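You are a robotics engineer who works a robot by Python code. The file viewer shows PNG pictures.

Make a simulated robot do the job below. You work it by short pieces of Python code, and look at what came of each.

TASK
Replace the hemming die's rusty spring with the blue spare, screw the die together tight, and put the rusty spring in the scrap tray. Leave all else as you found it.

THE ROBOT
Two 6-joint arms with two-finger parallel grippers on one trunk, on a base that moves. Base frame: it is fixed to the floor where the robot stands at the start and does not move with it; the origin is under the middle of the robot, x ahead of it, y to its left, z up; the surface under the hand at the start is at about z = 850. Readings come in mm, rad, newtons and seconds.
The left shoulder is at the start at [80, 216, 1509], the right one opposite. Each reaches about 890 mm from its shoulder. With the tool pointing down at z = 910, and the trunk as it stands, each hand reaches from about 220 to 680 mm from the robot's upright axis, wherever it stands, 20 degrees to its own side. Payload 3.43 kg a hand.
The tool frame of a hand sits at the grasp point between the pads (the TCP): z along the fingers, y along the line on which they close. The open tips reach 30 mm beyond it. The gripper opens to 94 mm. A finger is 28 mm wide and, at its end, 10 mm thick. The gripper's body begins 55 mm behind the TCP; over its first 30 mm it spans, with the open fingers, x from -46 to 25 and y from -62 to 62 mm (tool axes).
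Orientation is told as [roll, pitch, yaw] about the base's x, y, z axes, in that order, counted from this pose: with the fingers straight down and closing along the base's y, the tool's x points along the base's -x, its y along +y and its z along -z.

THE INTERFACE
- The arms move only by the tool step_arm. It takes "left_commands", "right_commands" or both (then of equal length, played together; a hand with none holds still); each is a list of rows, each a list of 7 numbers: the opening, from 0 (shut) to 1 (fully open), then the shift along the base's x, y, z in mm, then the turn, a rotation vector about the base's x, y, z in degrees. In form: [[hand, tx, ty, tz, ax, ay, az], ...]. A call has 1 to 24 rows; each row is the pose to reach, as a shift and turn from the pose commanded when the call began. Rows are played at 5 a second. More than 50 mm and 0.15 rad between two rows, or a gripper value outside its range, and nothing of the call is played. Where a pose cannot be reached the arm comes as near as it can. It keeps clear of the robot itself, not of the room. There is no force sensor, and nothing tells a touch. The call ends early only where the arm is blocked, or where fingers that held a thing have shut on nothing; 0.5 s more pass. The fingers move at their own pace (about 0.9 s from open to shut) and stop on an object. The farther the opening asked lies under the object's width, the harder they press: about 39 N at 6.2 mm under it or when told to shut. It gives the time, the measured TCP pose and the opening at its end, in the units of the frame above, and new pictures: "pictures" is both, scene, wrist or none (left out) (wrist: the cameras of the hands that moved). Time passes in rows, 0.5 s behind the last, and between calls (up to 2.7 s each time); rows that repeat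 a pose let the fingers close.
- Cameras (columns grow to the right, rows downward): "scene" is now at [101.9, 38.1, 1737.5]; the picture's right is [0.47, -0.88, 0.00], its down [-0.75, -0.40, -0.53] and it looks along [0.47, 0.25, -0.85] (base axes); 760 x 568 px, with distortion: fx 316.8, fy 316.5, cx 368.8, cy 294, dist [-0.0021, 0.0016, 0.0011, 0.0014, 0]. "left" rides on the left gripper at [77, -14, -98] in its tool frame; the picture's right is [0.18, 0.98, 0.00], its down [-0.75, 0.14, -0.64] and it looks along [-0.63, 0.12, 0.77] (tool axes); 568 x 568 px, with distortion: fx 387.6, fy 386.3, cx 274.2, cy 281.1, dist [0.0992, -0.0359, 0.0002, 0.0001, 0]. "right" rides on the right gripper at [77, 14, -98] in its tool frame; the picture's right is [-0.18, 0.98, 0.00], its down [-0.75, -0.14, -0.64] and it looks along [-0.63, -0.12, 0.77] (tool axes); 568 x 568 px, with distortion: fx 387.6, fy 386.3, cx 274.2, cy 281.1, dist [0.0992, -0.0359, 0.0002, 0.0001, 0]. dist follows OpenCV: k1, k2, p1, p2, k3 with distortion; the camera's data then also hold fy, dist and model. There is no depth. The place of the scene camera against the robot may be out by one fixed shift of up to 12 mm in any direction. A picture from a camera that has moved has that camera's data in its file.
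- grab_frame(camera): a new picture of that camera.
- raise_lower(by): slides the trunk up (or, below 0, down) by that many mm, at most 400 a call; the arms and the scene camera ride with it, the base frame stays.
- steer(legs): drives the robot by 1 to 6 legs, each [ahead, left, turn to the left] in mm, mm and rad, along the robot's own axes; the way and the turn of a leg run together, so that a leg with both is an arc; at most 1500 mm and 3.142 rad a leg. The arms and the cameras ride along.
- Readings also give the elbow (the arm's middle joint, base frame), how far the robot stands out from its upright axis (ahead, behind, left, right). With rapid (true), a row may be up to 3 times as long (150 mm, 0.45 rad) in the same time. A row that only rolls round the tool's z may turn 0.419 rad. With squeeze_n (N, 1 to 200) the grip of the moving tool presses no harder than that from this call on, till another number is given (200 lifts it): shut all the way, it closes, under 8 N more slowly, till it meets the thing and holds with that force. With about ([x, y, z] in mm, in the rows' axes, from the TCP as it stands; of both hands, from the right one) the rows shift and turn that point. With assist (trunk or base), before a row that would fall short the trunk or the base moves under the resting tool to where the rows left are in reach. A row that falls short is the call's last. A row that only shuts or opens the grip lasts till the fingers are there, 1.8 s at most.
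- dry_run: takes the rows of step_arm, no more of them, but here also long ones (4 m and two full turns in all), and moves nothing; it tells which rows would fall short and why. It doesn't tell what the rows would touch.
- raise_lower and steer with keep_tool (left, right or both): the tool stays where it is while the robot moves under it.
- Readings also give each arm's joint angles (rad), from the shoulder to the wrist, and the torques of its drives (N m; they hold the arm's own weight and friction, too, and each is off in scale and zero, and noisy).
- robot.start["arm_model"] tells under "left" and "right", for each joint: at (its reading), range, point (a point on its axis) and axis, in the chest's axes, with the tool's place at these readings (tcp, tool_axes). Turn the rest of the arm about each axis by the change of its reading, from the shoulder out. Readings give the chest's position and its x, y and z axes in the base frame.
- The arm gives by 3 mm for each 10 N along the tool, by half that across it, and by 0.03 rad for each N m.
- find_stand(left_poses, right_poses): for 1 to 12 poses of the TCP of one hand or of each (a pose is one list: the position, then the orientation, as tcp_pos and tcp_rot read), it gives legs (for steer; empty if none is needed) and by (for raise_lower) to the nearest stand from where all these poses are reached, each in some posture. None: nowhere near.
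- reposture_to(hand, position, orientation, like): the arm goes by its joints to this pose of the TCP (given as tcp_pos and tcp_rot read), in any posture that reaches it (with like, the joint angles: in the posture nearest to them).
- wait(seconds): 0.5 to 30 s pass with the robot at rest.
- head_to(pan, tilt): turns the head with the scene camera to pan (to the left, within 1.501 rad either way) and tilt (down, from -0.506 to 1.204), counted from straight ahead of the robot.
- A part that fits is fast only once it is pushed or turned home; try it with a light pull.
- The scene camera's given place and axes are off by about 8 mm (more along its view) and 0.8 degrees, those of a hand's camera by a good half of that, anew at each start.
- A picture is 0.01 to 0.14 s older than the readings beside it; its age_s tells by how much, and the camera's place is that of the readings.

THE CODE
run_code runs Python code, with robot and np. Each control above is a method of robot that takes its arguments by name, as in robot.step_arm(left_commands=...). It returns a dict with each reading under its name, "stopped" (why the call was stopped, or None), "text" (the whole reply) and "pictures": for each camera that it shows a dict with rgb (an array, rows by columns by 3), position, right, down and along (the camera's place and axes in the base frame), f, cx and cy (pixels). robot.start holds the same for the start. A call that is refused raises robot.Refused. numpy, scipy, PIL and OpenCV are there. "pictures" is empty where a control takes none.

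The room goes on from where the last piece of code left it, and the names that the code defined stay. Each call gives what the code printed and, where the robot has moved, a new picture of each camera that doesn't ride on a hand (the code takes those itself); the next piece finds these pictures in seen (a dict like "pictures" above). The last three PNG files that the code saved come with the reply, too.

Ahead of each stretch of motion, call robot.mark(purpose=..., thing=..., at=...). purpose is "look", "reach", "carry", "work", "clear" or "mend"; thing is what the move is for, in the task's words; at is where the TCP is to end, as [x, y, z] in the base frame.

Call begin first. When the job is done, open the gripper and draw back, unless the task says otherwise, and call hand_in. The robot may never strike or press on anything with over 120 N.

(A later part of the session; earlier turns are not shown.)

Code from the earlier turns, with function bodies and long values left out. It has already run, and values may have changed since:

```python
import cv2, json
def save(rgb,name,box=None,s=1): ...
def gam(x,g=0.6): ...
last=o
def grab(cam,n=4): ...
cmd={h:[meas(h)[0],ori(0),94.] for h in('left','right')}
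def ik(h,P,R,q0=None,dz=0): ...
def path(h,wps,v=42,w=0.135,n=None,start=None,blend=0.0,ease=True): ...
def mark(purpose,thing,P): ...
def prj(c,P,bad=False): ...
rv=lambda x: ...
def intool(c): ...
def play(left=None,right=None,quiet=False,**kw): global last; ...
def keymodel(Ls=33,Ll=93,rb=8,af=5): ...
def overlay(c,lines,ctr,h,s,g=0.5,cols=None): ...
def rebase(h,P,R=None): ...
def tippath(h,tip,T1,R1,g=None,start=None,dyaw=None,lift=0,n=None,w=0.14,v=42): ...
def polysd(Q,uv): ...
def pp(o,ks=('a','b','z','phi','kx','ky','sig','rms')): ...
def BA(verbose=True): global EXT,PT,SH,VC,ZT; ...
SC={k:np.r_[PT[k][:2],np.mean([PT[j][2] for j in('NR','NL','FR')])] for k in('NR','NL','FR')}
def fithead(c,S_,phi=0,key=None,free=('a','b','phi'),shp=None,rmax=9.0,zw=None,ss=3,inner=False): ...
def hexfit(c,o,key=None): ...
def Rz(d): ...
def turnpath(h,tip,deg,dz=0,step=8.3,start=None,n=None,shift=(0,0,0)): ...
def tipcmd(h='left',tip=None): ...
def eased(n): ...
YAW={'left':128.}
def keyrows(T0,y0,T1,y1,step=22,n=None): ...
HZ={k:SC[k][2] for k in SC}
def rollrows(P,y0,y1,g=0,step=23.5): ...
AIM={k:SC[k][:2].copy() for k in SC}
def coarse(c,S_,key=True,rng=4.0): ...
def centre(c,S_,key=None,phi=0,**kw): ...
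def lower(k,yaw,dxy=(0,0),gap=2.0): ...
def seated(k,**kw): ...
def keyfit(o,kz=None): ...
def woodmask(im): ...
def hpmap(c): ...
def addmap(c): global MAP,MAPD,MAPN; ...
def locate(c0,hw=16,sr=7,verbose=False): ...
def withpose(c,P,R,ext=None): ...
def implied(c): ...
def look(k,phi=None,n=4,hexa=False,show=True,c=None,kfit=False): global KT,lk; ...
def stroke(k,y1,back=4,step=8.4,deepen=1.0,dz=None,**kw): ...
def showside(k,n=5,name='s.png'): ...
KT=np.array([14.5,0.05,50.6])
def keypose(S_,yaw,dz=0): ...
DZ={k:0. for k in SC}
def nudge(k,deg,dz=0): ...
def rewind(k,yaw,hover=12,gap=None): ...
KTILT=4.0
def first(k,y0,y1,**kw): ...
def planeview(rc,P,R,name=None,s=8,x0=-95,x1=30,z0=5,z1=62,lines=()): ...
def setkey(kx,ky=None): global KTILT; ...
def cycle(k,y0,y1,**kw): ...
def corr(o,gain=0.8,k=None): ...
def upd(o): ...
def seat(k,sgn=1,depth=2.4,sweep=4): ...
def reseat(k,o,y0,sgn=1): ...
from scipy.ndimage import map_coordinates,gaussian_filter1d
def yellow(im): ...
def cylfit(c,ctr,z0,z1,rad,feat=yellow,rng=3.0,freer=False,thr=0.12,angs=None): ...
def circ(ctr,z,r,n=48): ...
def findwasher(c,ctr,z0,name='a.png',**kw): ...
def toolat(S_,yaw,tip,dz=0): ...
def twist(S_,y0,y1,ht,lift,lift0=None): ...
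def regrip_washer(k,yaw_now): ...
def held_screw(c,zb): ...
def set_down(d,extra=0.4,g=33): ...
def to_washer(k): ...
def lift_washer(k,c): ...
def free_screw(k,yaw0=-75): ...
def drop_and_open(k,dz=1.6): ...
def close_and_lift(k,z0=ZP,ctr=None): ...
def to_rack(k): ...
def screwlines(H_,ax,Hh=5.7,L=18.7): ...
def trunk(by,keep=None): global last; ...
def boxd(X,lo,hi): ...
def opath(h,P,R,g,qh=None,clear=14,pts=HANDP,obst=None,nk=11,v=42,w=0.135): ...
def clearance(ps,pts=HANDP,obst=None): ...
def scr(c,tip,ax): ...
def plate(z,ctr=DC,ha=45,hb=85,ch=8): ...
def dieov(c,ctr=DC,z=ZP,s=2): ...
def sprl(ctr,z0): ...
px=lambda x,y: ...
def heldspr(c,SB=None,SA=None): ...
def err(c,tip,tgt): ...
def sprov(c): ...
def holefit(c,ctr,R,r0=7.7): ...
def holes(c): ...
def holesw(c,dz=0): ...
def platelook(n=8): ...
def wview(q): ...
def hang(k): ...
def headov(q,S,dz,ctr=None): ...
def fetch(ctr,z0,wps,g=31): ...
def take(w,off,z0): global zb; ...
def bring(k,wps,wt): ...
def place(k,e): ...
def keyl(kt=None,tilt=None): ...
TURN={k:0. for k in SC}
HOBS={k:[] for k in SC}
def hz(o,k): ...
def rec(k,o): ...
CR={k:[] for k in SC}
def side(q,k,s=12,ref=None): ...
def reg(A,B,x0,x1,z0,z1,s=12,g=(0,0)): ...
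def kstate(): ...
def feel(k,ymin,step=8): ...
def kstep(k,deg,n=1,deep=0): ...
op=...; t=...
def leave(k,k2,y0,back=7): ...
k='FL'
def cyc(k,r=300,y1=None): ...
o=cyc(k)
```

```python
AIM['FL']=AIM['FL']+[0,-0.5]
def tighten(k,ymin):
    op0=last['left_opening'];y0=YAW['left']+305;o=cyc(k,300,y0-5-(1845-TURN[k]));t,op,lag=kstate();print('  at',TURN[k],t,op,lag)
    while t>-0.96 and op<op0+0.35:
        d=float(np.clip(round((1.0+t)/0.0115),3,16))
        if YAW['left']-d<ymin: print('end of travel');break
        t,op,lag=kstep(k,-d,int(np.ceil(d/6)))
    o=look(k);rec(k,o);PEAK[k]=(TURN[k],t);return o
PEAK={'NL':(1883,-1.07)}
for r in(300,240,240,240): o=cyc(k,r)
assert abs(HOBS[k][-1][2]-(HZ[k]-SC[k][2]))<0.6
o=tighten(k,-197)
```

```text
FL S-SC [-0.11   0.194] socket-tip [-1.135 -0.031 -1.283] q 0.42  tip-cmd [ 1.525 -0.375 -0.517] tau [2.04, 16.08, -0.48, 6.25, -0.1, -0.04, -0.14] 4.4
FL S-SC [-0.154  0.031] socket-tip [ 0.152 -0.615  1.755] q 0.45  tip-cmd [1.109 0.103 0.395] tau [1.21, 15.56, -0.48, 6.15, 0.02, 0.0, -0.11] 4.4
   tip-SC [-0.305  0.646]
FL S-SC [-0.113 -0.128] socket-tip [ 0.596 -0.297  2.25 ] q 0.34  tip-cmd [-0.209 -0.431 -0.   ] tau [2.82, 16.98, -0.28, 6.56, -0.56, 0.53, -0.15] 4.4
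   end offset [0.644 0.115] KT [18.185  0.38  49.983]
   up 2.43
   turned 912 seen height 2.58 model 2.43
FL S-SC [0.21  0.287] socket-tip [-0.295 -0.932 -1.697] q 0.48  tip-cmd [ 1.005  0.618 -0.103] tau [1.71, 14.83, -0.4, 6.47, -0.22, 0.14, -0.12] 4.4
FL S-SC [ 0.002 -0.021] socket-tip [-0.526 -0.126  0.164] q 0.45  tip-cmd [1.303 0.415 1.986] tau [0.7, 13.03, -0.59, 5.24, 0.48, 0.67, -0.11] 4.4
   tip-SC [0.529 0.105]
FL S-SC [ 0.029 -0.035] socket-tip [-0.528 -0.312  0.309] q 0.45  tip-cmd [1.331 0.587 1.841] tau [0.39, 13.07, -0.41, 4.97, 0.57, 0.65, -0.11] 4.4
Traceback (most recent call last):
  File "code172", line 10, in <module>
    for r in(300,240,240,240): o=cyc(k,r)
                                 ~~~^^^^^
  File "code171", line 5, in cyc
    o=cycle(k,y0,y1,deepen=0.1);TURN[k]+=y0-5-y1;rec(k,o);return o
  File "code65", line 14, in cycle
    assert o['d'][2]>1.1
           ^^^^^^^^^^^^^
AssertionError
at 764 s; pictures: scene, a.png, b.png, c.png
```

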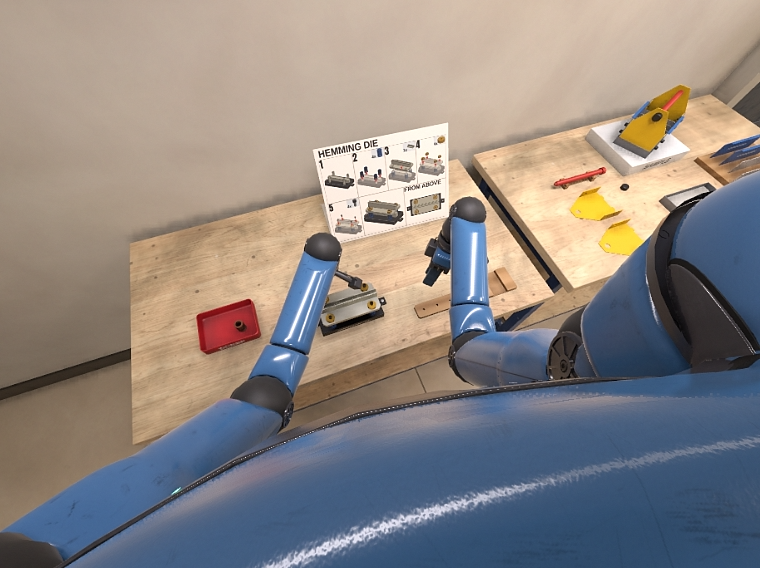

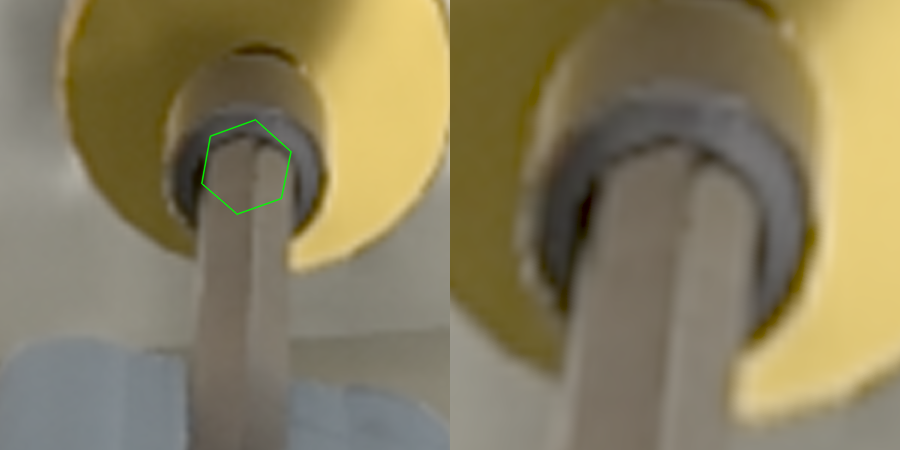

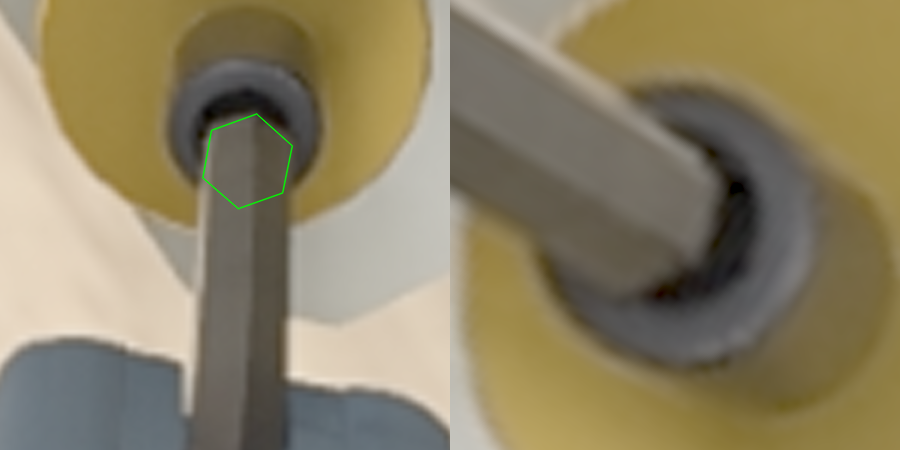

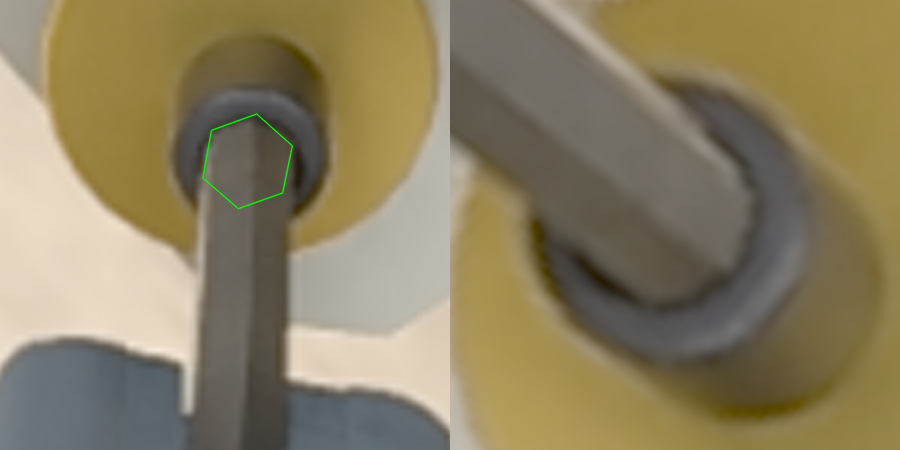

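```python
o=look(k);o=reseat(k,o,52,-1);print(YAW)
```

```text
FL S-SC [ 0.037 -0.032] socket-tip [-0.525 -0.308  0.303] q 0.45  tip-cmd [1.337 0.585 1.847] tau [0.39, 13.07, -0.41, 4.97, 0.57, 0.65, -0.11] 4.4
FL S-SC [ 0.038 -0.015] socket-tip [-0.329 -0.296  2.678] q 0.43  tip-cmd [ 1.627  0.875 -0.528] tau [0.73, 15.59, -0.36, 5.92, 0.33, 0.41, -0.11] 4.4
{'left': 48}
at 765 s; pictures: scene, a.png, c.png
```

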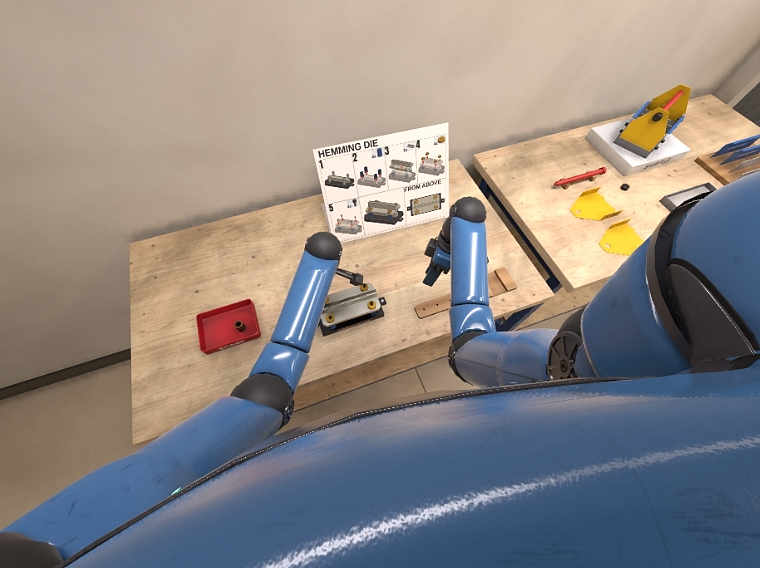

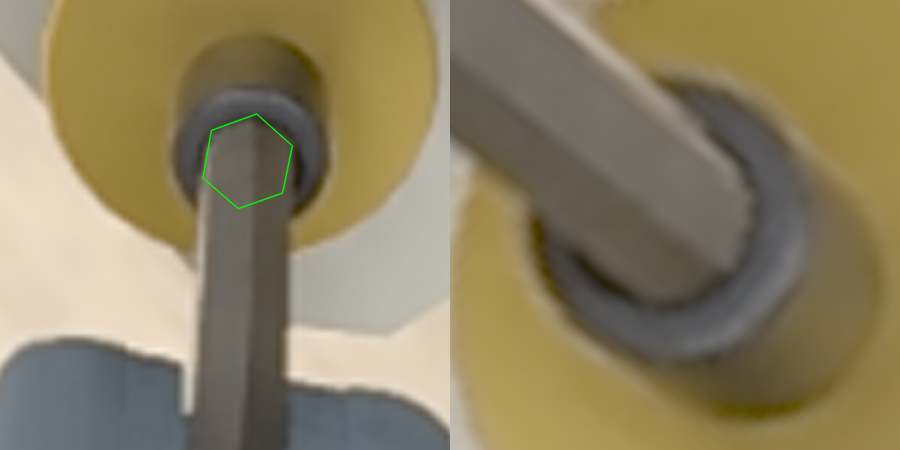

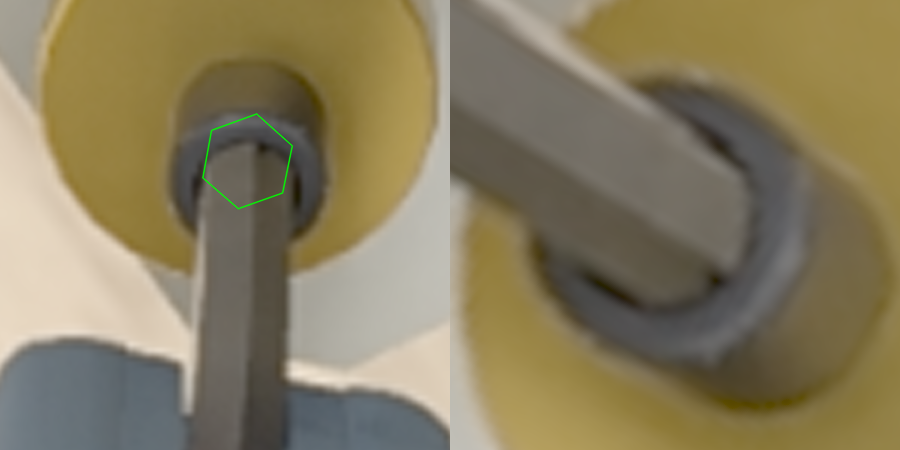

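```python
stroke(k,-196,back=4,deepen=0);TURN[k]+=240;o=look(k);upd(o);rec(k,o)
def enter(k):
    o=seat(k,-1,sweep=2.5,depth=2.4)
    if o['d'][2]<1.3: o=nudge(k,4)
    assert o['d'][2]>1.3
    assert abs((o['c']['R'].T@np.r_[o['d'][:2],0])[0])<0.9,'key shifted'
def cyc(k,r=300,y1=None):
    ye=YAW['left']+r;y1=YAW['left'] if y1 is None else y1
    rewind(k,ye+7.5,gap=1.3+DZ[k]);enter(k)
    stroke(k,y1,back=YAW['left']-ye,deepen=0.1);TURN[k]+=ye-y1;o=look(k);upd(o);rec(k,o);return o
for r in(240,240): o=cyc(k,r)
assert abs(HOBS[k][-1][2]-(HZ[k]-SC[k][2]))<0.6
o=tighten(k,-197)
```

```text
FL S-SC [-0.004 -0.069] socket-tip [ 0.485 -0.214  1.921] q 0.33  tip-cmd [ 0.011 -0.456  0.229] tau [2.91, 17.61, -0.38, 6.95, -0.35, -0.07, -0.08] 4.4
   end offset [0.514 0.071] KT [18.419  0.38  49.95 ]
   turned 1152 seen height 1.75 model 1.76
FL S-SC [0.199 0.266] socket-tip [ 0.109 -0.186 -1.652] q 0.46  tip-cmd [ 0.59  -0.148 -0.148] tau [2.04, 14.35, -0.47, 6.25, -0.21, 0.13, -0.13] 4.4
FL S-SC [ 0.023 -0.086] socket-tip [-0.336 -0.345  2.106] q 0.44  tip-cmd [ 0.806 -0.099  0.044] tau [1.2, 16.07, -0.41, 6.49, -0.06, 0.66, -0.12] 4.4
   tip-SC [0.359 0.26 ]
FL S-SC [-0.    -0.112] socket-tip [ 0.383 -0.202  2.338] q 0.34  tip-cmd [ 0.117 -0.511 -0.088] tau [2.39, 16.3, -0.26, 5.26, -0.32, -0.18, -0.12] 4.4
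   end offset [0.415 0.085] KT [18.419  0.38  49.95 ]
   turned 1392 seen height 1.07 model 1.09
FL S-SC [0.158 0.321] socket-tip [-1.754 -0.092 -2.51 ] q 0.48  tip-cmd [ 2.412 -0.187  0.71 ] tau [2.44, 14.75, -0.35, 6.04, -0.14, 0.17, -0.16] 4.4
FL S-SC [ 0.108 -0.035] socket-tip [ 0.145 -0.229 -0.079] q 0.46  tip-cmd [ 2.091 -0.218  2.229] tau [0.59, 11.87, -0.38, 4.75, 0.42, -0.28, -0.14] 4.4
   tip-SC [-0.037  0.194]
FL S-SC [-0.021 -0.053] socket-tip [-0.26  -0.575  1.823] q 0.46  tip-cmd [2.366 0.11  0.327] tau [1.29, 14.11, -0.52, 5.17, 0.47, -0.01, -0.08] 4.4
FL S-SC [ 0.1   -0.116] socket-tip [ 0.56  -0.218  2.294] q 0.34  tip-cmd [ 0.041 -0.499 -0.044] tau [2.31, 17.86, -0.38, 6.34, -0.36, -0.14, -0.1] 4.4
   end offset [0.585 0.053] KT [18.724  0.38  49.908]
   turned 1632 seen height 0.24 model 0.43
FL S-SC [-0.009 -0.061] socket-tip [-0.16  -0.393 -2.101] q 0.46  tip-cmd [ 0.65  -0.268  0.301] tau [2.22, 16.25, -0.3, 6.01, -0.12, -0.18, -0.17] 4.4
FL S-SC [-0.056 -0.113] socket-tip [ 0.155 -0.2    2.048] q 0.42  tip-cmd [ 0.403 -0.268  0.102] tau [2.08, 16.08, -0.39, 5.61, -0.01, -0.04, -0.14] 4.4
   tip-SC [-0.21   0.087]
FL S-SC [ 0.13  -0.621] socket-tip [0.269 0.027 1.888] q 0.29  tip-cmd [ 0.361 -1.249  0.362] tau [2.48, 16.01, -0.41, 6.51, -0.2, -0.04, -0.63] 4.5
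   end offset [0.108 0.246] KT [18.724  0.38  49.908]
   turned 1845 seen height 0.77 model -0.17
  at 1845 -0.63 4.5 0.5267834414455093
  yaw -125.0 turned 1861.0 tau7 -0.86 open 4.6 lag 0.95
  yaw -137.0 turned 1873.0 tau7 -1.02 open 4.8 lag 0.93
FL S-SC [-0.184 -0.417] socket-tip [ 0.531 -0.079  1.67 ] q 0.38  tip-cmd [-0.215 -0.938  0.58 ] tau [3.09, 15.77, -0.31, 6.48, 0.07, 0.2, -1.02] 4.8
   turned 1873.0 seen height 0.46 model -0.24
at 811 s; pictures: scene, b.png, c.png, a.png
```

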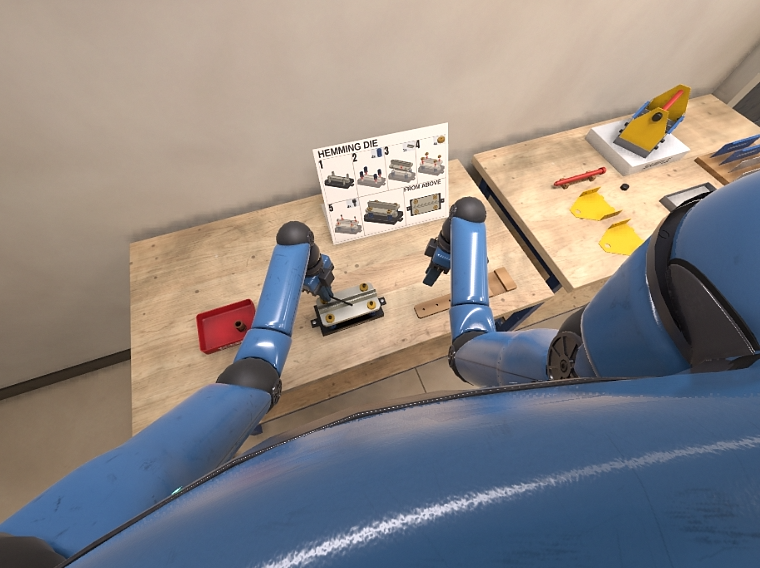

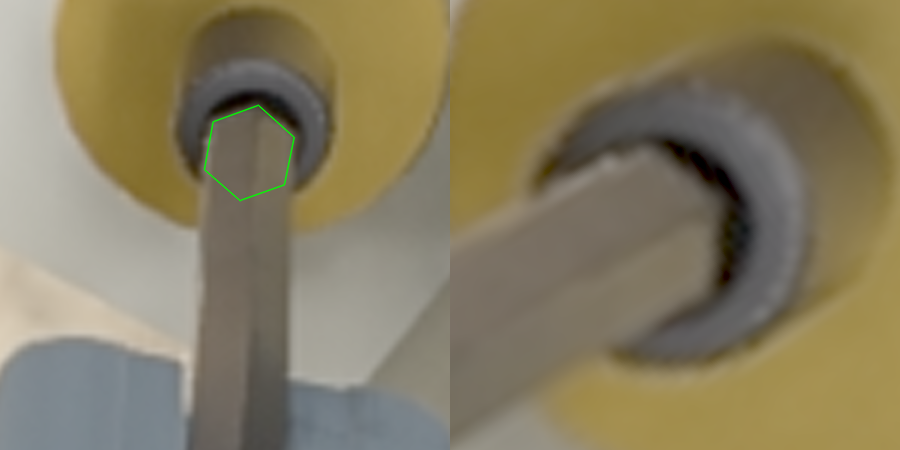

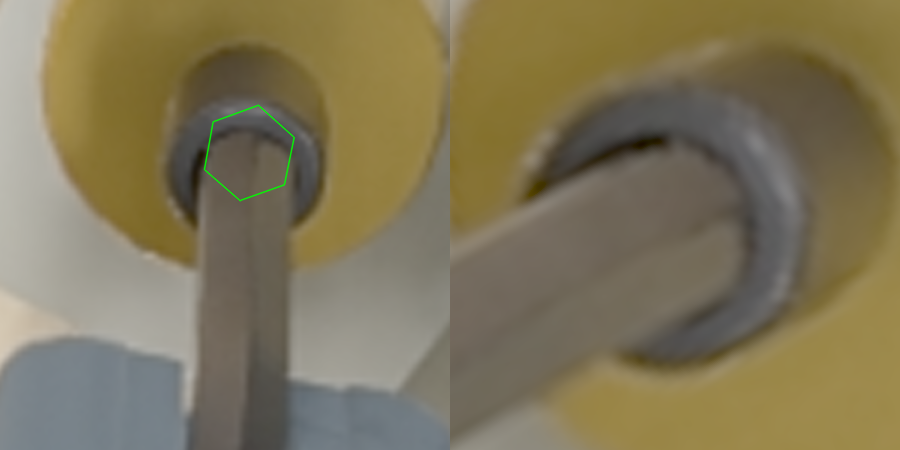

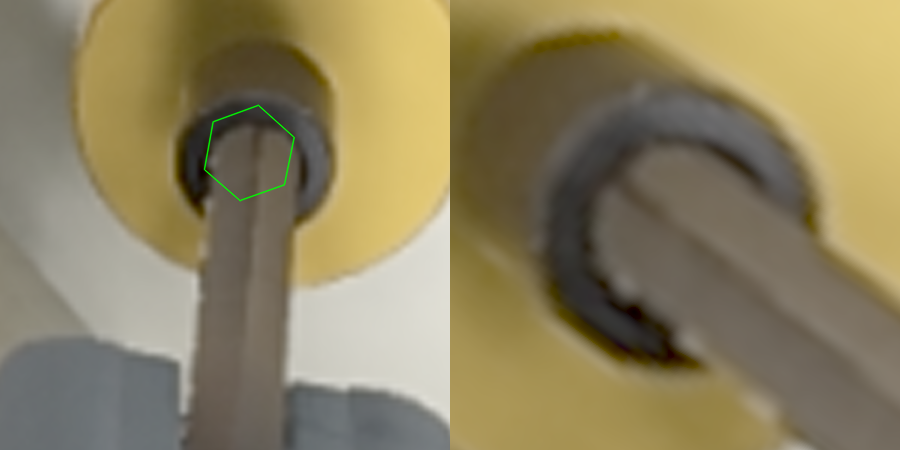

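```python
o=leave('FL','NR',75);k='NR'
cl=o['c'];cr=locate(grab('right',12))
KW=[L@cl['R'].T+cl['P'] for L in keyl()];u=prj(cr,o['tip'])[0]
save(np.hstack([overlay(intool(cl),keyl()[6:7],(277,150),45,9,g=.7),overlay(cr,KW,u,45,9,g=.7)]),'b.png');save(overlay(cr,[],u,45,9,g=.7),'c.png')
```

```text
lowest key point on the way 948.1408569813808
NR S-SC [0.245 0.321] socket-tip [ -1.248  -0.349 -18.003] q 0.4 (2.6, 0.2, 4.37) tip-cmd [ 1.992 -0.53   0.003] tau [1.8, 17.23, -0.32, 5.94, -0.27, 0.02, -0.16] 4.1
at 816 s; pictures: scene, a.png, b.png, c.png
```

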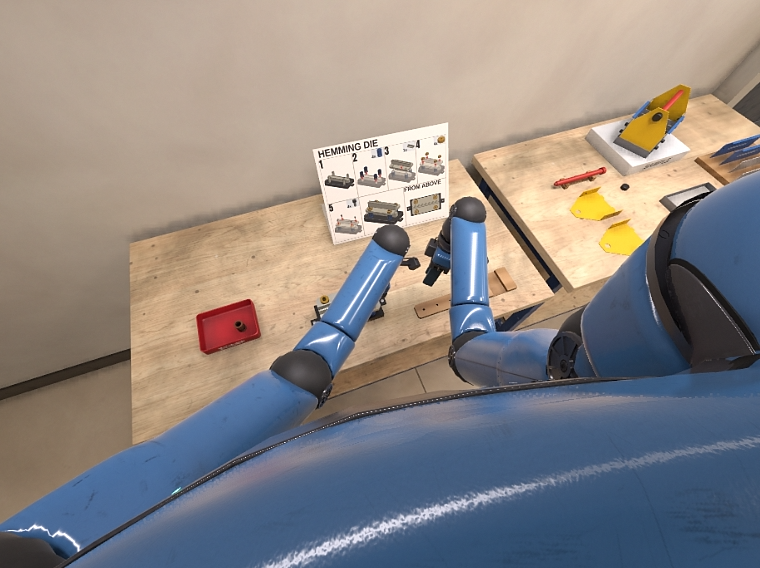

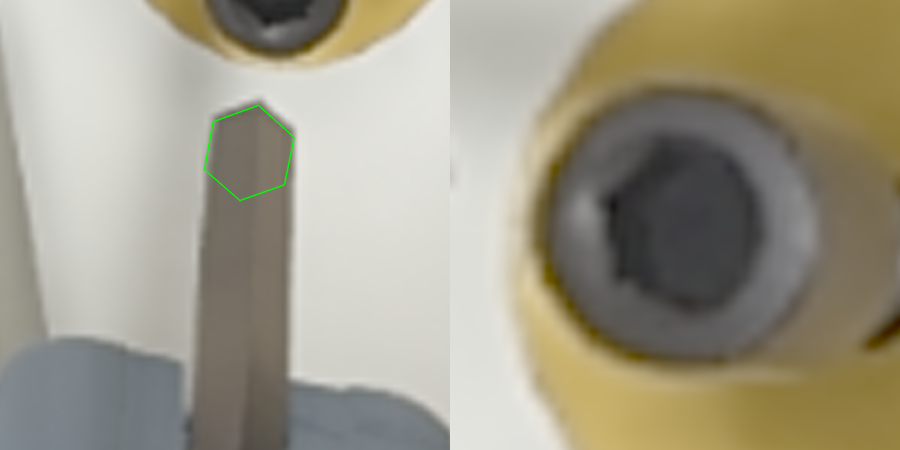

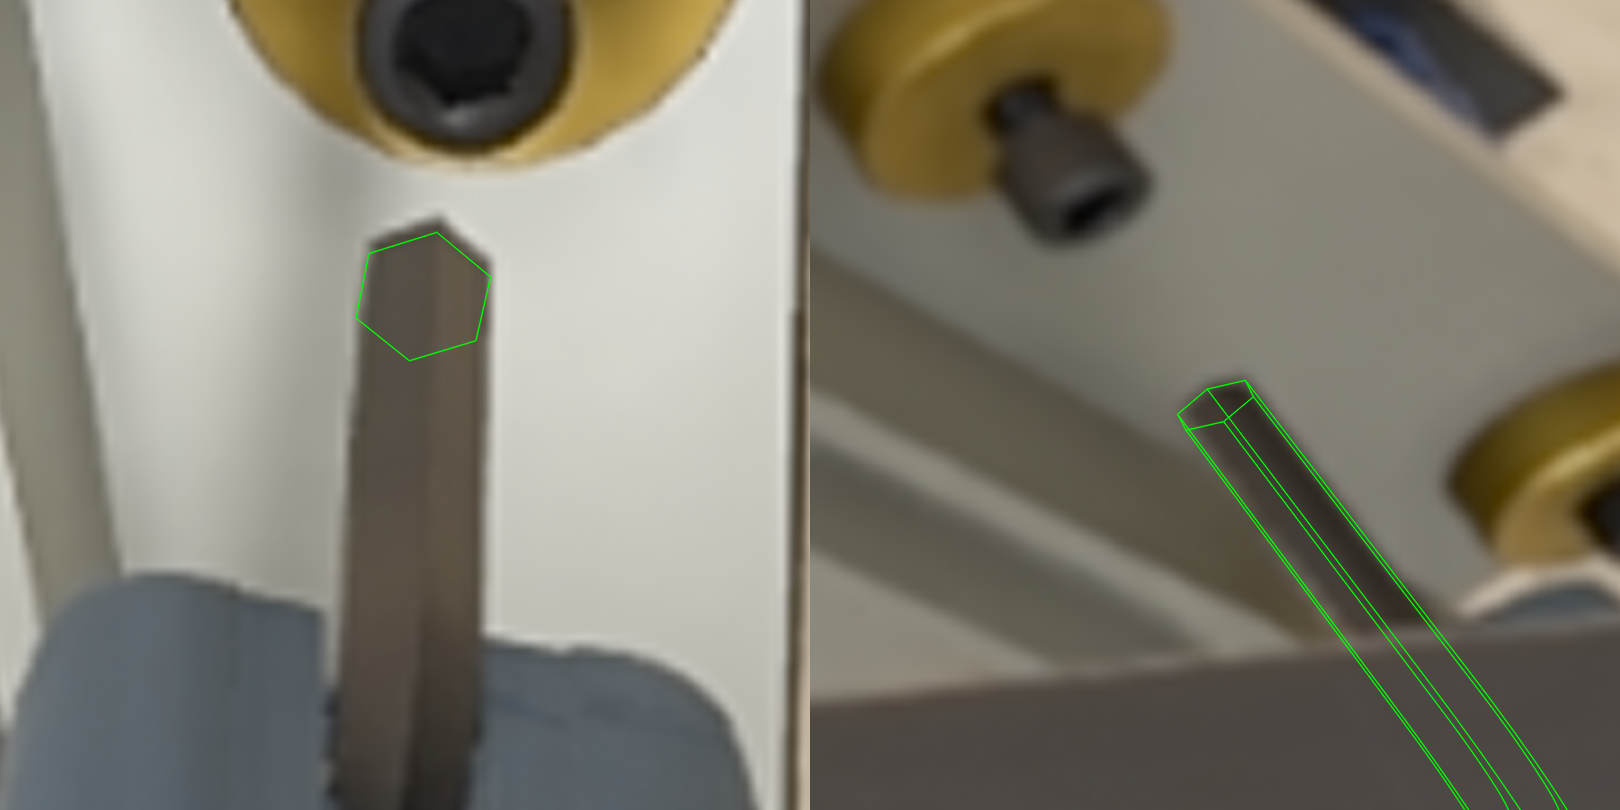

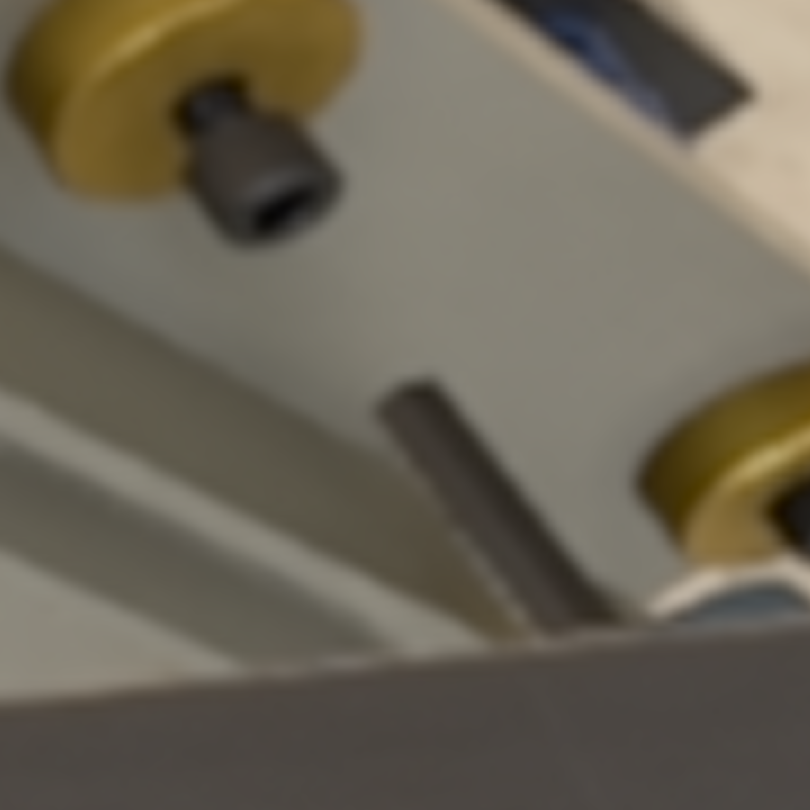

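```python
setkey(KT[0]+0.3,0.3)
def start(k,phi,y1):
    T=tipcmd();mark('reach','screw',keypose(np.r_[AIM[k],HZ[k]],phi)[0])
    lower(k,phi+1.2,lk['d'][:2]*.7,gap=1.2+DZ[k]*.5);enter(k)
    stroke(k,y1,back=4,deepen=.1);TURN[k]=phi-3.5-y1;o=look(k);upd(o);rec(k,o);return o
CR['NR']=[(0,cr)]
o=start(k,76,-210)
cl=o['c'];cr=locate(grab('right',12));CR['NR'].append((TURN[k],cr))
KW=[L@cl['R'].T+cl['P'] for L in keyl()];u=prj(cr,o['tip']+[0,0,15])[0]
save(np.hstack([overlay(cr,[],u,50,8,g=.7),overlay(cr,KW,u,50,8,g=.7)]),'b.png');save(gam(np.hstack([side(x[1],'NR') for x in CR['NR']]),.7),'c.png')
```

```text
NR S-SC [0.176 0.411] socket-tip [ 0.901 -0.192 -0.95 ] q 0.39  tip-cmd [ 0.65  -0.041 -0.5  ] tau [2.49, 17.04, -0.3, 6.14, -0.1, -0.06, -0.12] 4.1
NR S-SC [0.164 0.195] socket-tip [-0.123 -0.191  2.409] q 0.38  tip-cmd [ 0.956  0.029 -0.259] tau [1.77, 17.74, -0.46, 5.72, -0.15, 0.18, -0.13] 4.1
   tip-SC [0.287 0.386]
NR S-SC [-0.262  0.061] socket-tip [ 0.053 -0.384  1.569] q 0.38  tip-cmd [ 0.184 -0.755  0.681] tau [3.51, 18.2, -0.39, 6.36, -0.28, -0.48, -0.13] 4.1
   end offset [0.235 0.304] KT [19.024  0.3   49.866]
   turned 282.5 seen height 4.58 model 4.17
at 826 s; pictures: scene, a.png, b.png, c.png
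```

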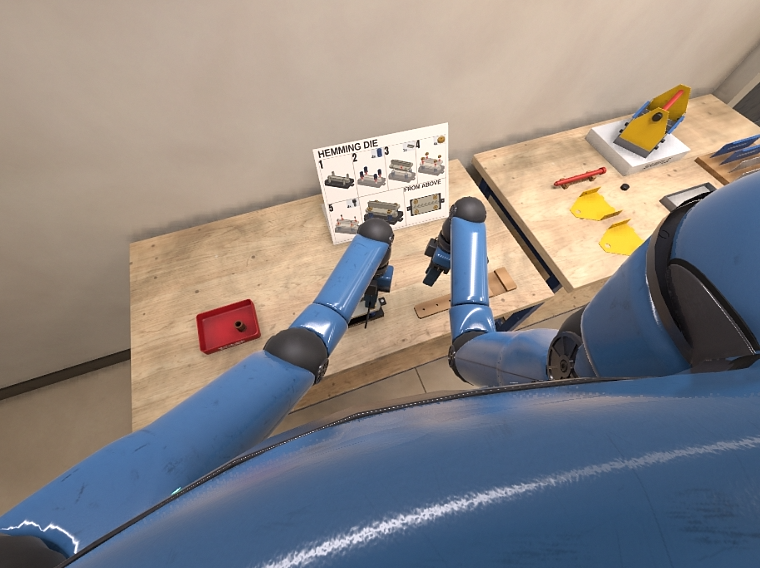

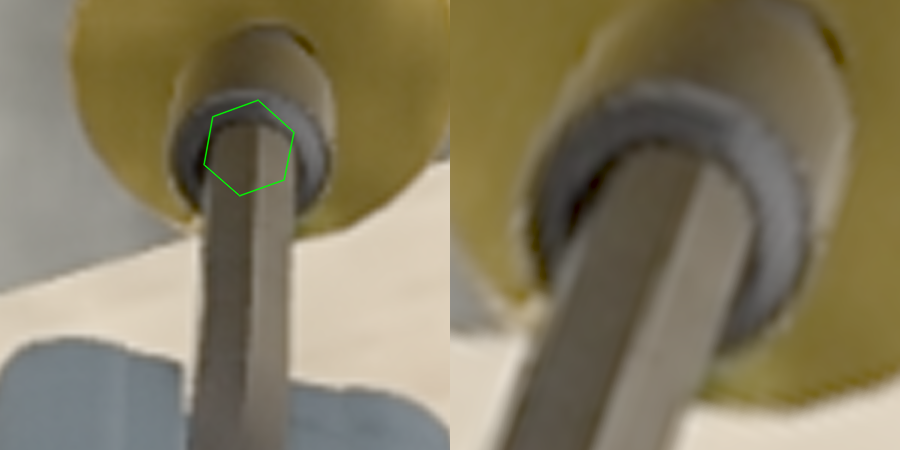

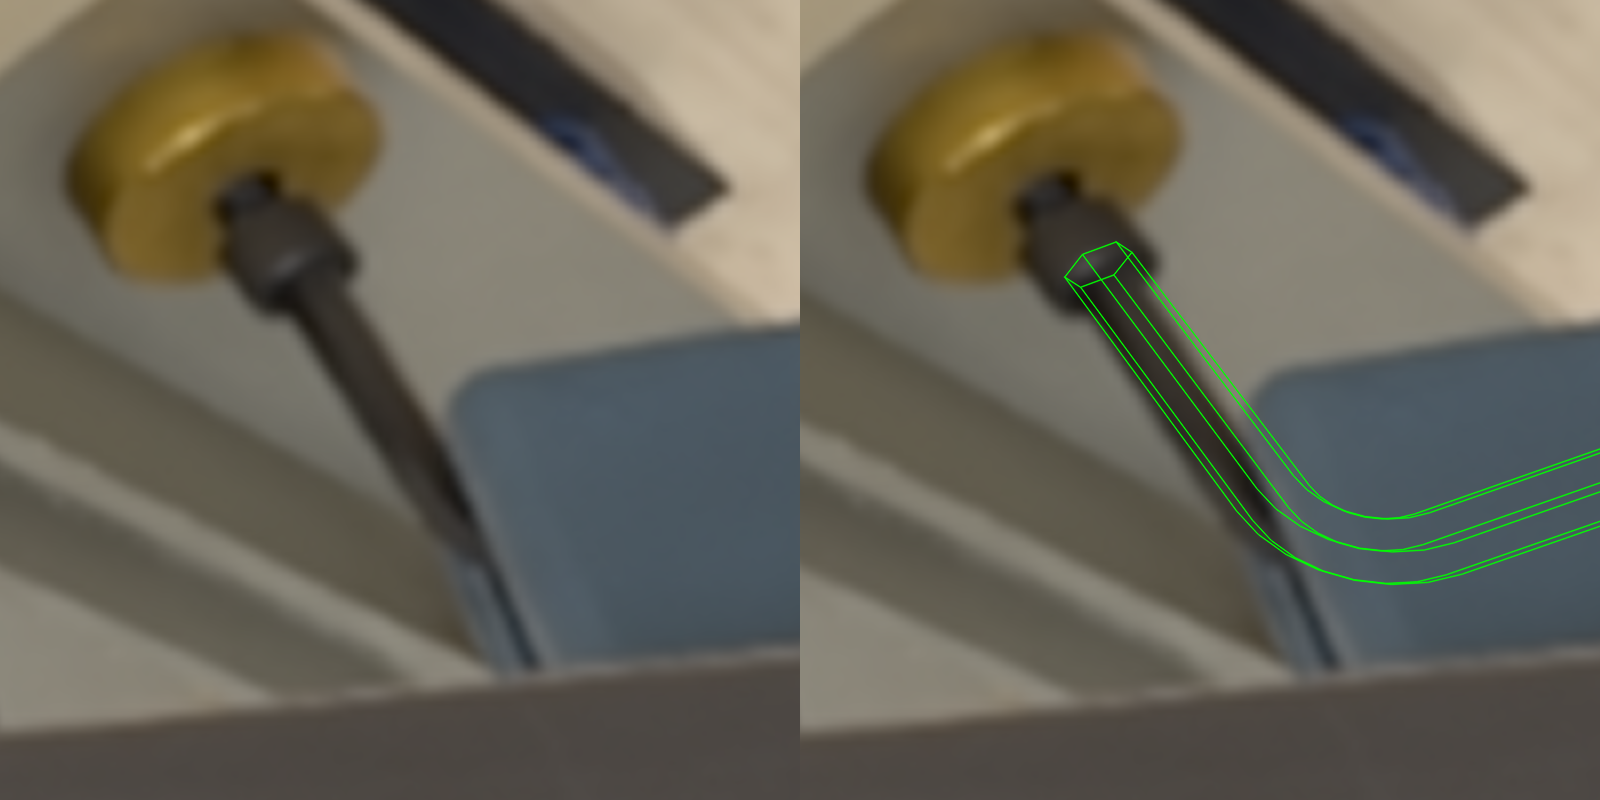

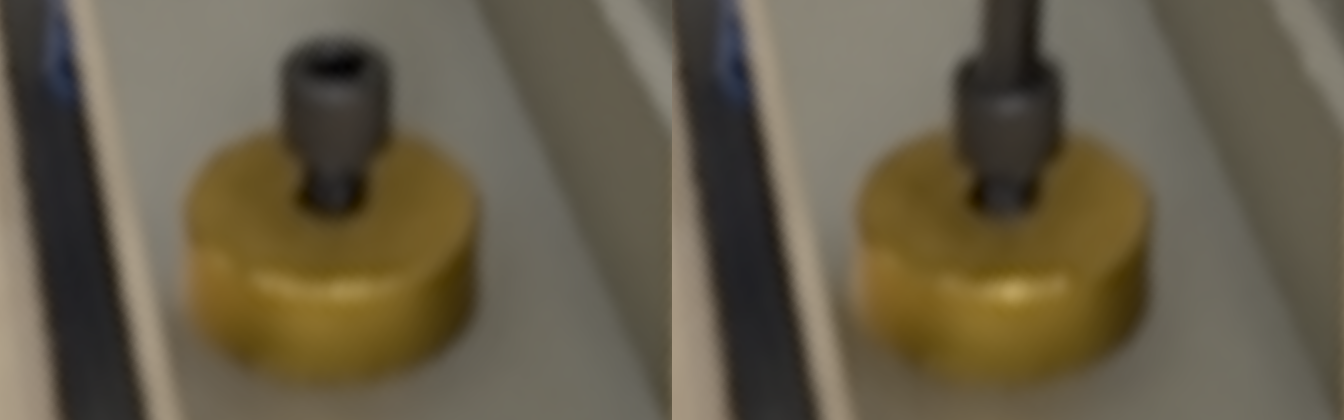

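```python
def keyplane(cr,cl,box=(-10,30,15,55),s=20):
    X,Z=np.meshgrid(np.arange(box[0],box[1],1/s),np.arange(box[2],box[3],1/s));uv=prj(cr,np.c_[X.ravel(),X.ravel()*0+.2,Z.ravel()]@cl['R'].T+cl['P']).reshape(*X.shape,2).astype(np.float32)
    return cv2.remap(cr['rgb'].astype(np.float32),uv[...,0],uv[...,1],cv2.INTER_CUBIC)
im=keyplane(cr,cl);g=im.mean(2);E=[]
for z in np.arange(29,45,1.):
    x0=19.0-(50-z)*0.16;row=gaussian_filter1d(g[int((z-15)*20)],3,order=1);i0=int((x0+10)*20)
    l=i0-90+row[i0-90:i0-30].argmin();r_=i0+30+row[i0+30:i0+90].argmax();E.append((z,l/20-10,r_/20-10))
E=np.array(E);print(E.T)
for j in(1,2): p=np.polyfit(E[2:,0],E[2:,j],1);print(np.degrees(np.arctan(p[0])),np.polyval(p,49.9))
save(gam(im,.6),'a.png');save(gam(cr['rgb'],.7),'b.png',(330,150,568,380),4)
```

```text
[[29.   30.   31.   32.   33.   34.   35.   36.   37.   38.   39.   40.   41.   42.   43.   44.  ]
 [13.8  13.65 13.9  14.1  14.   14.15 14.4  14.6  14.45 14.7  14.95 15.2  15.   15.25 15.55 15.8 ]
 [18.5  18.4  18.65 18.85 19.15 19.4  19.25 19.5  19.75 20.05 19.95 20.15 20.4  20.7  20.55 20.8 ]]
7.901671889611334 16.438868131868134
9.206881281128275 21.80631868131869
at 826 s; pictures: a.png, b.png
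```

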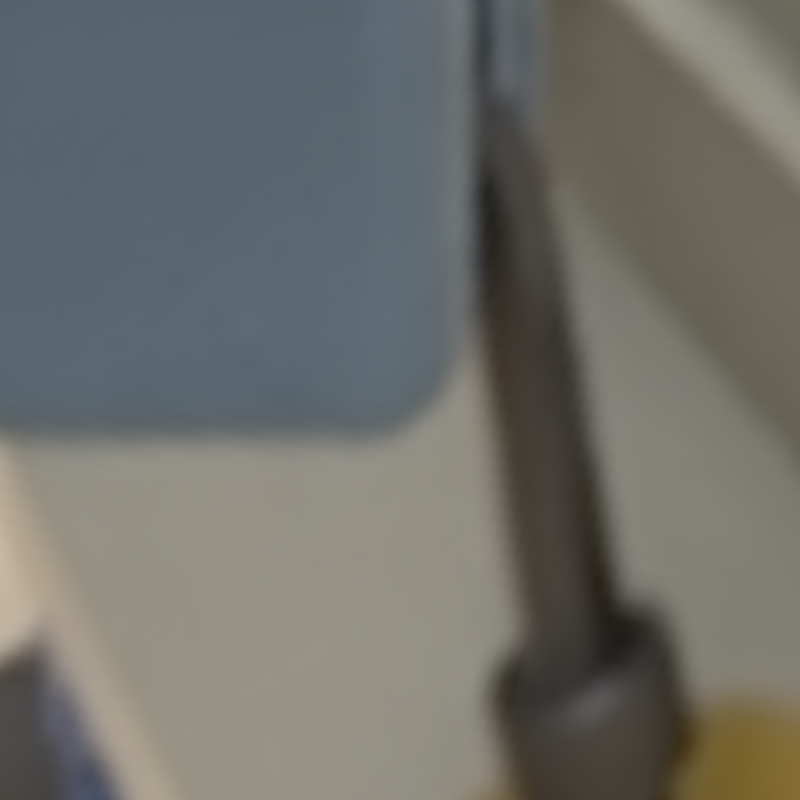

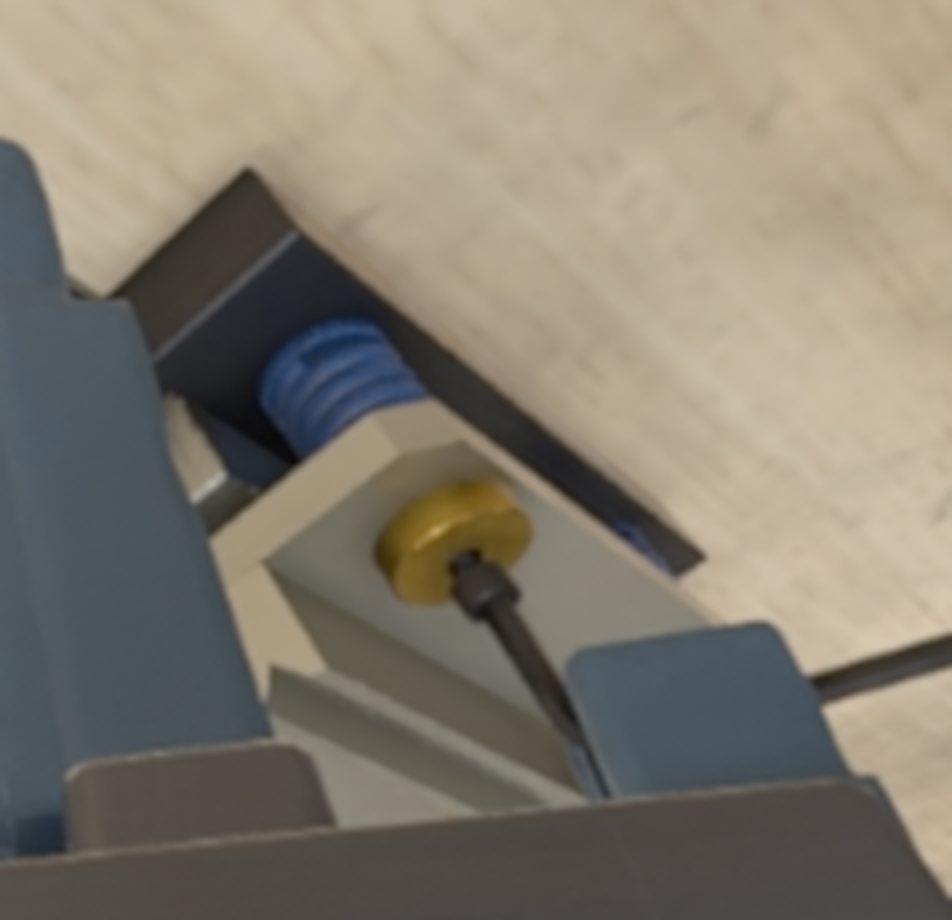

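```python
def longarm(cr,cl):
    im=keyplane(cr,cl,(-45,-5,10,40));g=im.mean(2);E=[]
    for x in np.arange(-42,-20,1.):
        col=g[:,int((x+45)*20)]
        if col[100:450].min()<1: continue
        d=gaussian_filter1d(col,3,order=1);E.append((x,(100+d[100:450].argmin())/20+10,(100+d[100:450].argmax())/20+10))
    return np.array(E),im
E,im=longarm(cr,cl);print(E.T);p=np.polyfit(E[:,0],E[:,1:].mean(1),1);print('long arm tilt',-np.degrees(np.arctan(p[0])),'z at x=-30',np.polyval(p,-30))
def setkey(kx,ky=None):
    global KTILT
    KT[0]=kx;KT[1]=KT[1] if ky is None else ky;KTILT=8.6+(kx-19.0)*0.6;KT[2]=49.9
setkey(19.0,0.35)
print([(y,ik('left',*keypose(np.r_[AIM[k],930],y))[2]) for y in(-208,-210,-212)])
AIM['NR']=AIM['NR']+[0,-0.4]
for r in(300,300,240,240,240): o=cyc(k,r)
assert abs(HOBS[k][-1][2]-(HZ[k]-SC[k][2]))<0.7
o=tighten(k,-211)
```

```text
[[-32.   -31.   -30.   -29.   -28.   -27.   -26.   -25.   -24.   -23.   -22.   -21.  ]
 [ 22.85  22.9   22.6   22.6   22.2   21.8   21.85  21.95  21.6   21.65  21.25  20.9 ]
 [ 28.5   28.    28.15  27.75  27.9   27.45  27.55  27.1   26.75  26.8   26.3   26.45]]
long arm tilt 10.232108155764664 z at x=-30 25.333857808857815
[(-208, 0.15), (-210, 0.116), (-212, 0.082)]
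NR S-SC [-0.154  0.419] socket-tip [-0.172  0.147 -1.942] q 0.45  tip-cmd [ 0.518 -0.527  0.142] tau [2.01, 17.29, -0.36, 6.11, -0.07, -0.02, -0.14] 4.1
NR S-SC [0.018 0.263] socket-tip [-0.112 -0.252  1.111] q 0.45  tip-cmd [ 0.684 -0.278  1.039] tau [2.18, 16.62, -0.33, 6.4, -0.14, -0.09, -0.13] 4.1
   tip-SC [0.13  0.515]
NR S-SC [-0.184  0.315] socket-tip [-0.008 -0.272  1.385] q 0.47  tip-cmd [ 0.378 -0.205  0.765] tau [2.46, 16.54, -0.4, 5.75, -0.12, 0.11, -0.1] 4.1
NR S-SC [-0.286  0.088] socket-tip [ 0.263 -0.321  1.413] q 0.47  tip-cmd [-0.049 -0.391  0.837] tau [3.13, 18.19, -0.43, 6.37, -0.35, 0.11, -0.05] 4.1
   end offset [0.384 0.144] KT [19.    0.35 49.9 ]
   turned 582.5 seen height 3.89 model 3.34
NR S-SC [-0.068  0.242] socket-tip [-1.116 -0.498 -1.942] q 0.48  tip-cmd [ 1.547 -0.06   0.142] tau [2.15, 17.19, -0.36, 5.71, -0.08, 0.0, -0.14] 4.1
NR S-SC [-0.041  0.102] socket-tip [ 0.127 -0.441  2.147] q 0.46  tip-cmd [1.237 0.196 0.003] tau [2.13, 17.58, -0.37, 6.22, -0.04, -0.06, -0.12] 4.1
   tip-SC [-0.168  0.543]
NR S-SC [-0.058 -0.161] socket-tip [ 0.475 -0.386  1.823] q 0.47  tip-cmd [-0.033 -0.575  0.427] tau [2.5, 17.64, -0.4, 5.94, -0.37, 0.19, -0.07] 4.1
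   end offset [0.598 0.094] KT [19.318  0.35  49.9  ]
   turned 882.5 seen height 2.5 model 2.5
NR S-SC [-0.049  0.141] socket-tip [-0.703 -0.235 -1.829] q 0.44  tip-cmd [ 1.155 -0.424  0.029] tau [2.09, 16.35, -0.44, 6.53, -0.15, 0.15, -0.14] 4.1
NR S-SC [-0.023  0.056] socket-tip [-0.275 -0.194  0.48 ] q 0.44  tip-cmd [ 1.248 -0.308  1.67 ] tau [1.08, 14.95, -0.41, 5.57, 0.51, 0.37, -0.1] 4.1
   tip-SC [0.252 0.251]
NR S-SC [-0.06   0.031] socket-tip [-0.284 -0.347  2.176] q 0.43  tip-cmd [ 1.22  -0.18  -0.026] tau [2.1, 16.95, -0.31, 6.49, -0.17, 0.11, -0.11] 4.1
NR S-SC [-0.116 -0.01 ] socket-tip [ 0.253 -0.23   1.722] q 0.49  tip-cmd [ 0.131 -0.58   0.528] tau [2.45, 16.69, -0.37, 6.02, -0.35, -0.14, -0.09] 4.1
   end offset [0.33  0.071] KT [19.318  0.35  49.9  ]
   turned 1122.5 seen height 2.03 model 1.84
NR S-SC [0.123 0.242] socket-tip [-0.909 -0.356 -1.979] q 0.44  tip-cmd [ 1.532 -0.203  0.179] tau [1.57, 16.4, -0.4, 5.87, -0.18, 0.17, -0.04] 4.1
NR S-SC [-0.048  0.139] socket-tip [-0.382 -0.078 -0.589] q 0.37  tip-cmd [ 1.596 -0.205  2.739] tau [2.05, 14.58, -0.45, 5.34, 0.11, 0.42, -0.1] 4.1
   tip-SC [0.334 0.217]
NR S-SC [-0.036  0.138] socket-tip [-0.38   0.216 -0.612] q 0.37  tip-cmd [ 1.606 -0.5    2.762] tau [1.52, 14.96, -0.39, 4.71, 0.13, 0.18, -0.1] 4.1
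Traceback (most recent call last):
  File "code178", line 15, in <module>
    for r in(300,300,240,240,240): o=cyc(k,r)
                                     ~~~^^^^^
  File "code174", line 9, in cyc
    rewind(k,ye+7.5,gap=1.3+DZ[k]);enter(k)
                                   ~~~~~^^^
  File "code174", line 5, in enter
    assert o['d'][2]>1.3
           ^^^^^^^^^^^^^
AssertionError
at 875 s; pictures: scene, a.png, b.png, c.png
```

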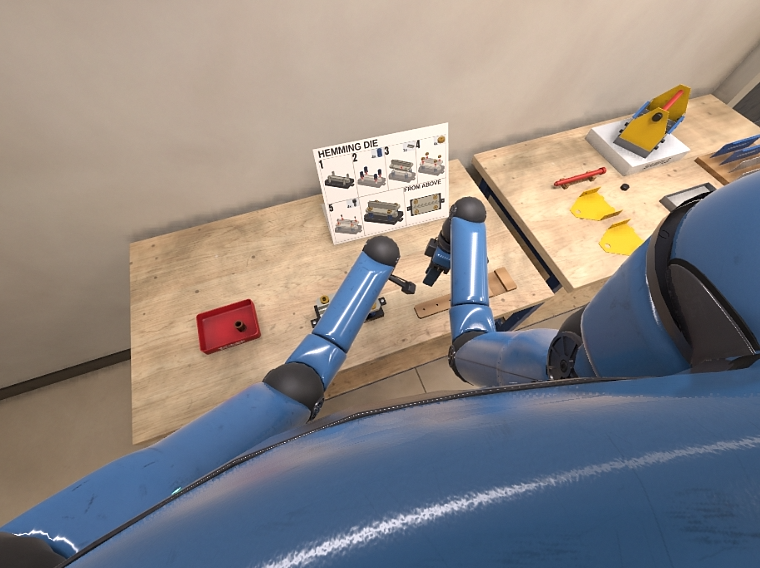

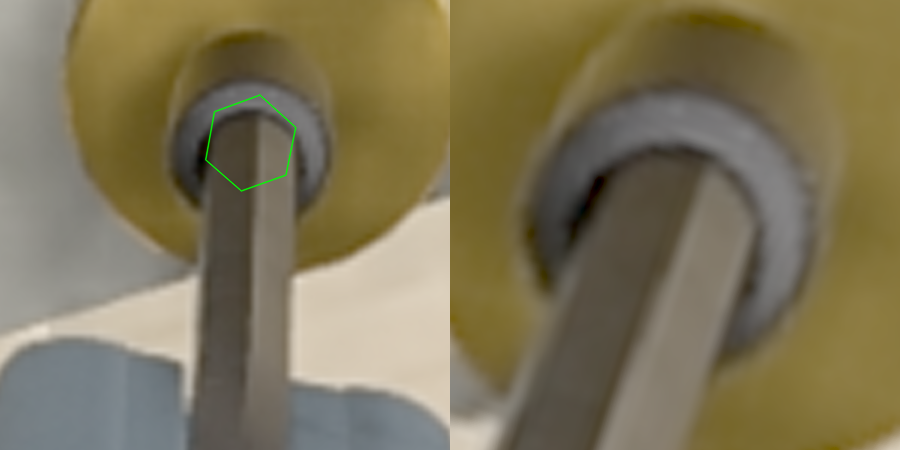

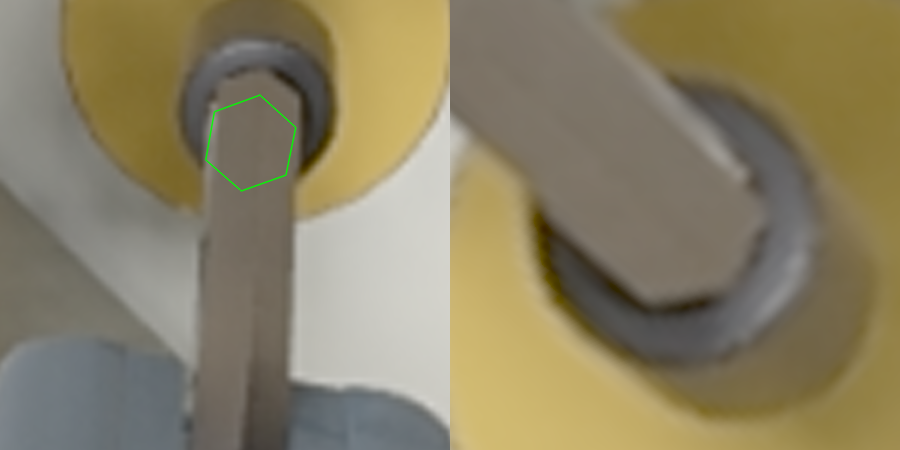

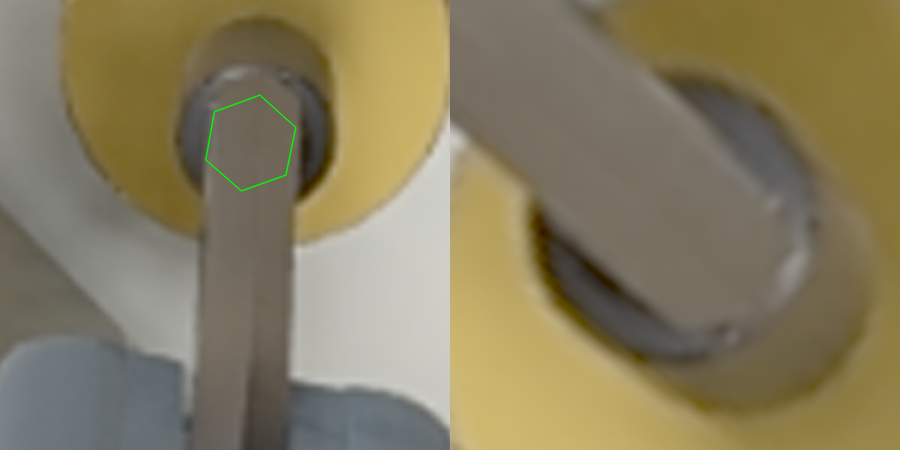

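```python
cl=locate(grab('left',8));cr=locate(grab('right',12));CR['NR'].append((TURN[k],cr))
def keyov(kt,tilt):
    KW=[L@cl['R'].T+cl['P'] for L in keyl(kt,tilt)];u=prj(cr,cl['P']+cl['R']@kt+[0,0,13])[0]
    return np.hstack([overlay(intool(cl),keyl(kt,tilt)[6:7],(277,145),40,8,g=.7),overlay(cr,[],u,40,8,g=.7),overlay(cr,KW,u,40,8,g=.7)])
save(keyov(np.array([21.3,.4,50.4]),9),'a.png')
im=keyplane(cr,cl,(-45,35,5,58),12);save(gam(im,.6),'b.png');print(YAW)
```

```text
{'left': 39.0}
at 875 s; pictures: a.png, b.png
```

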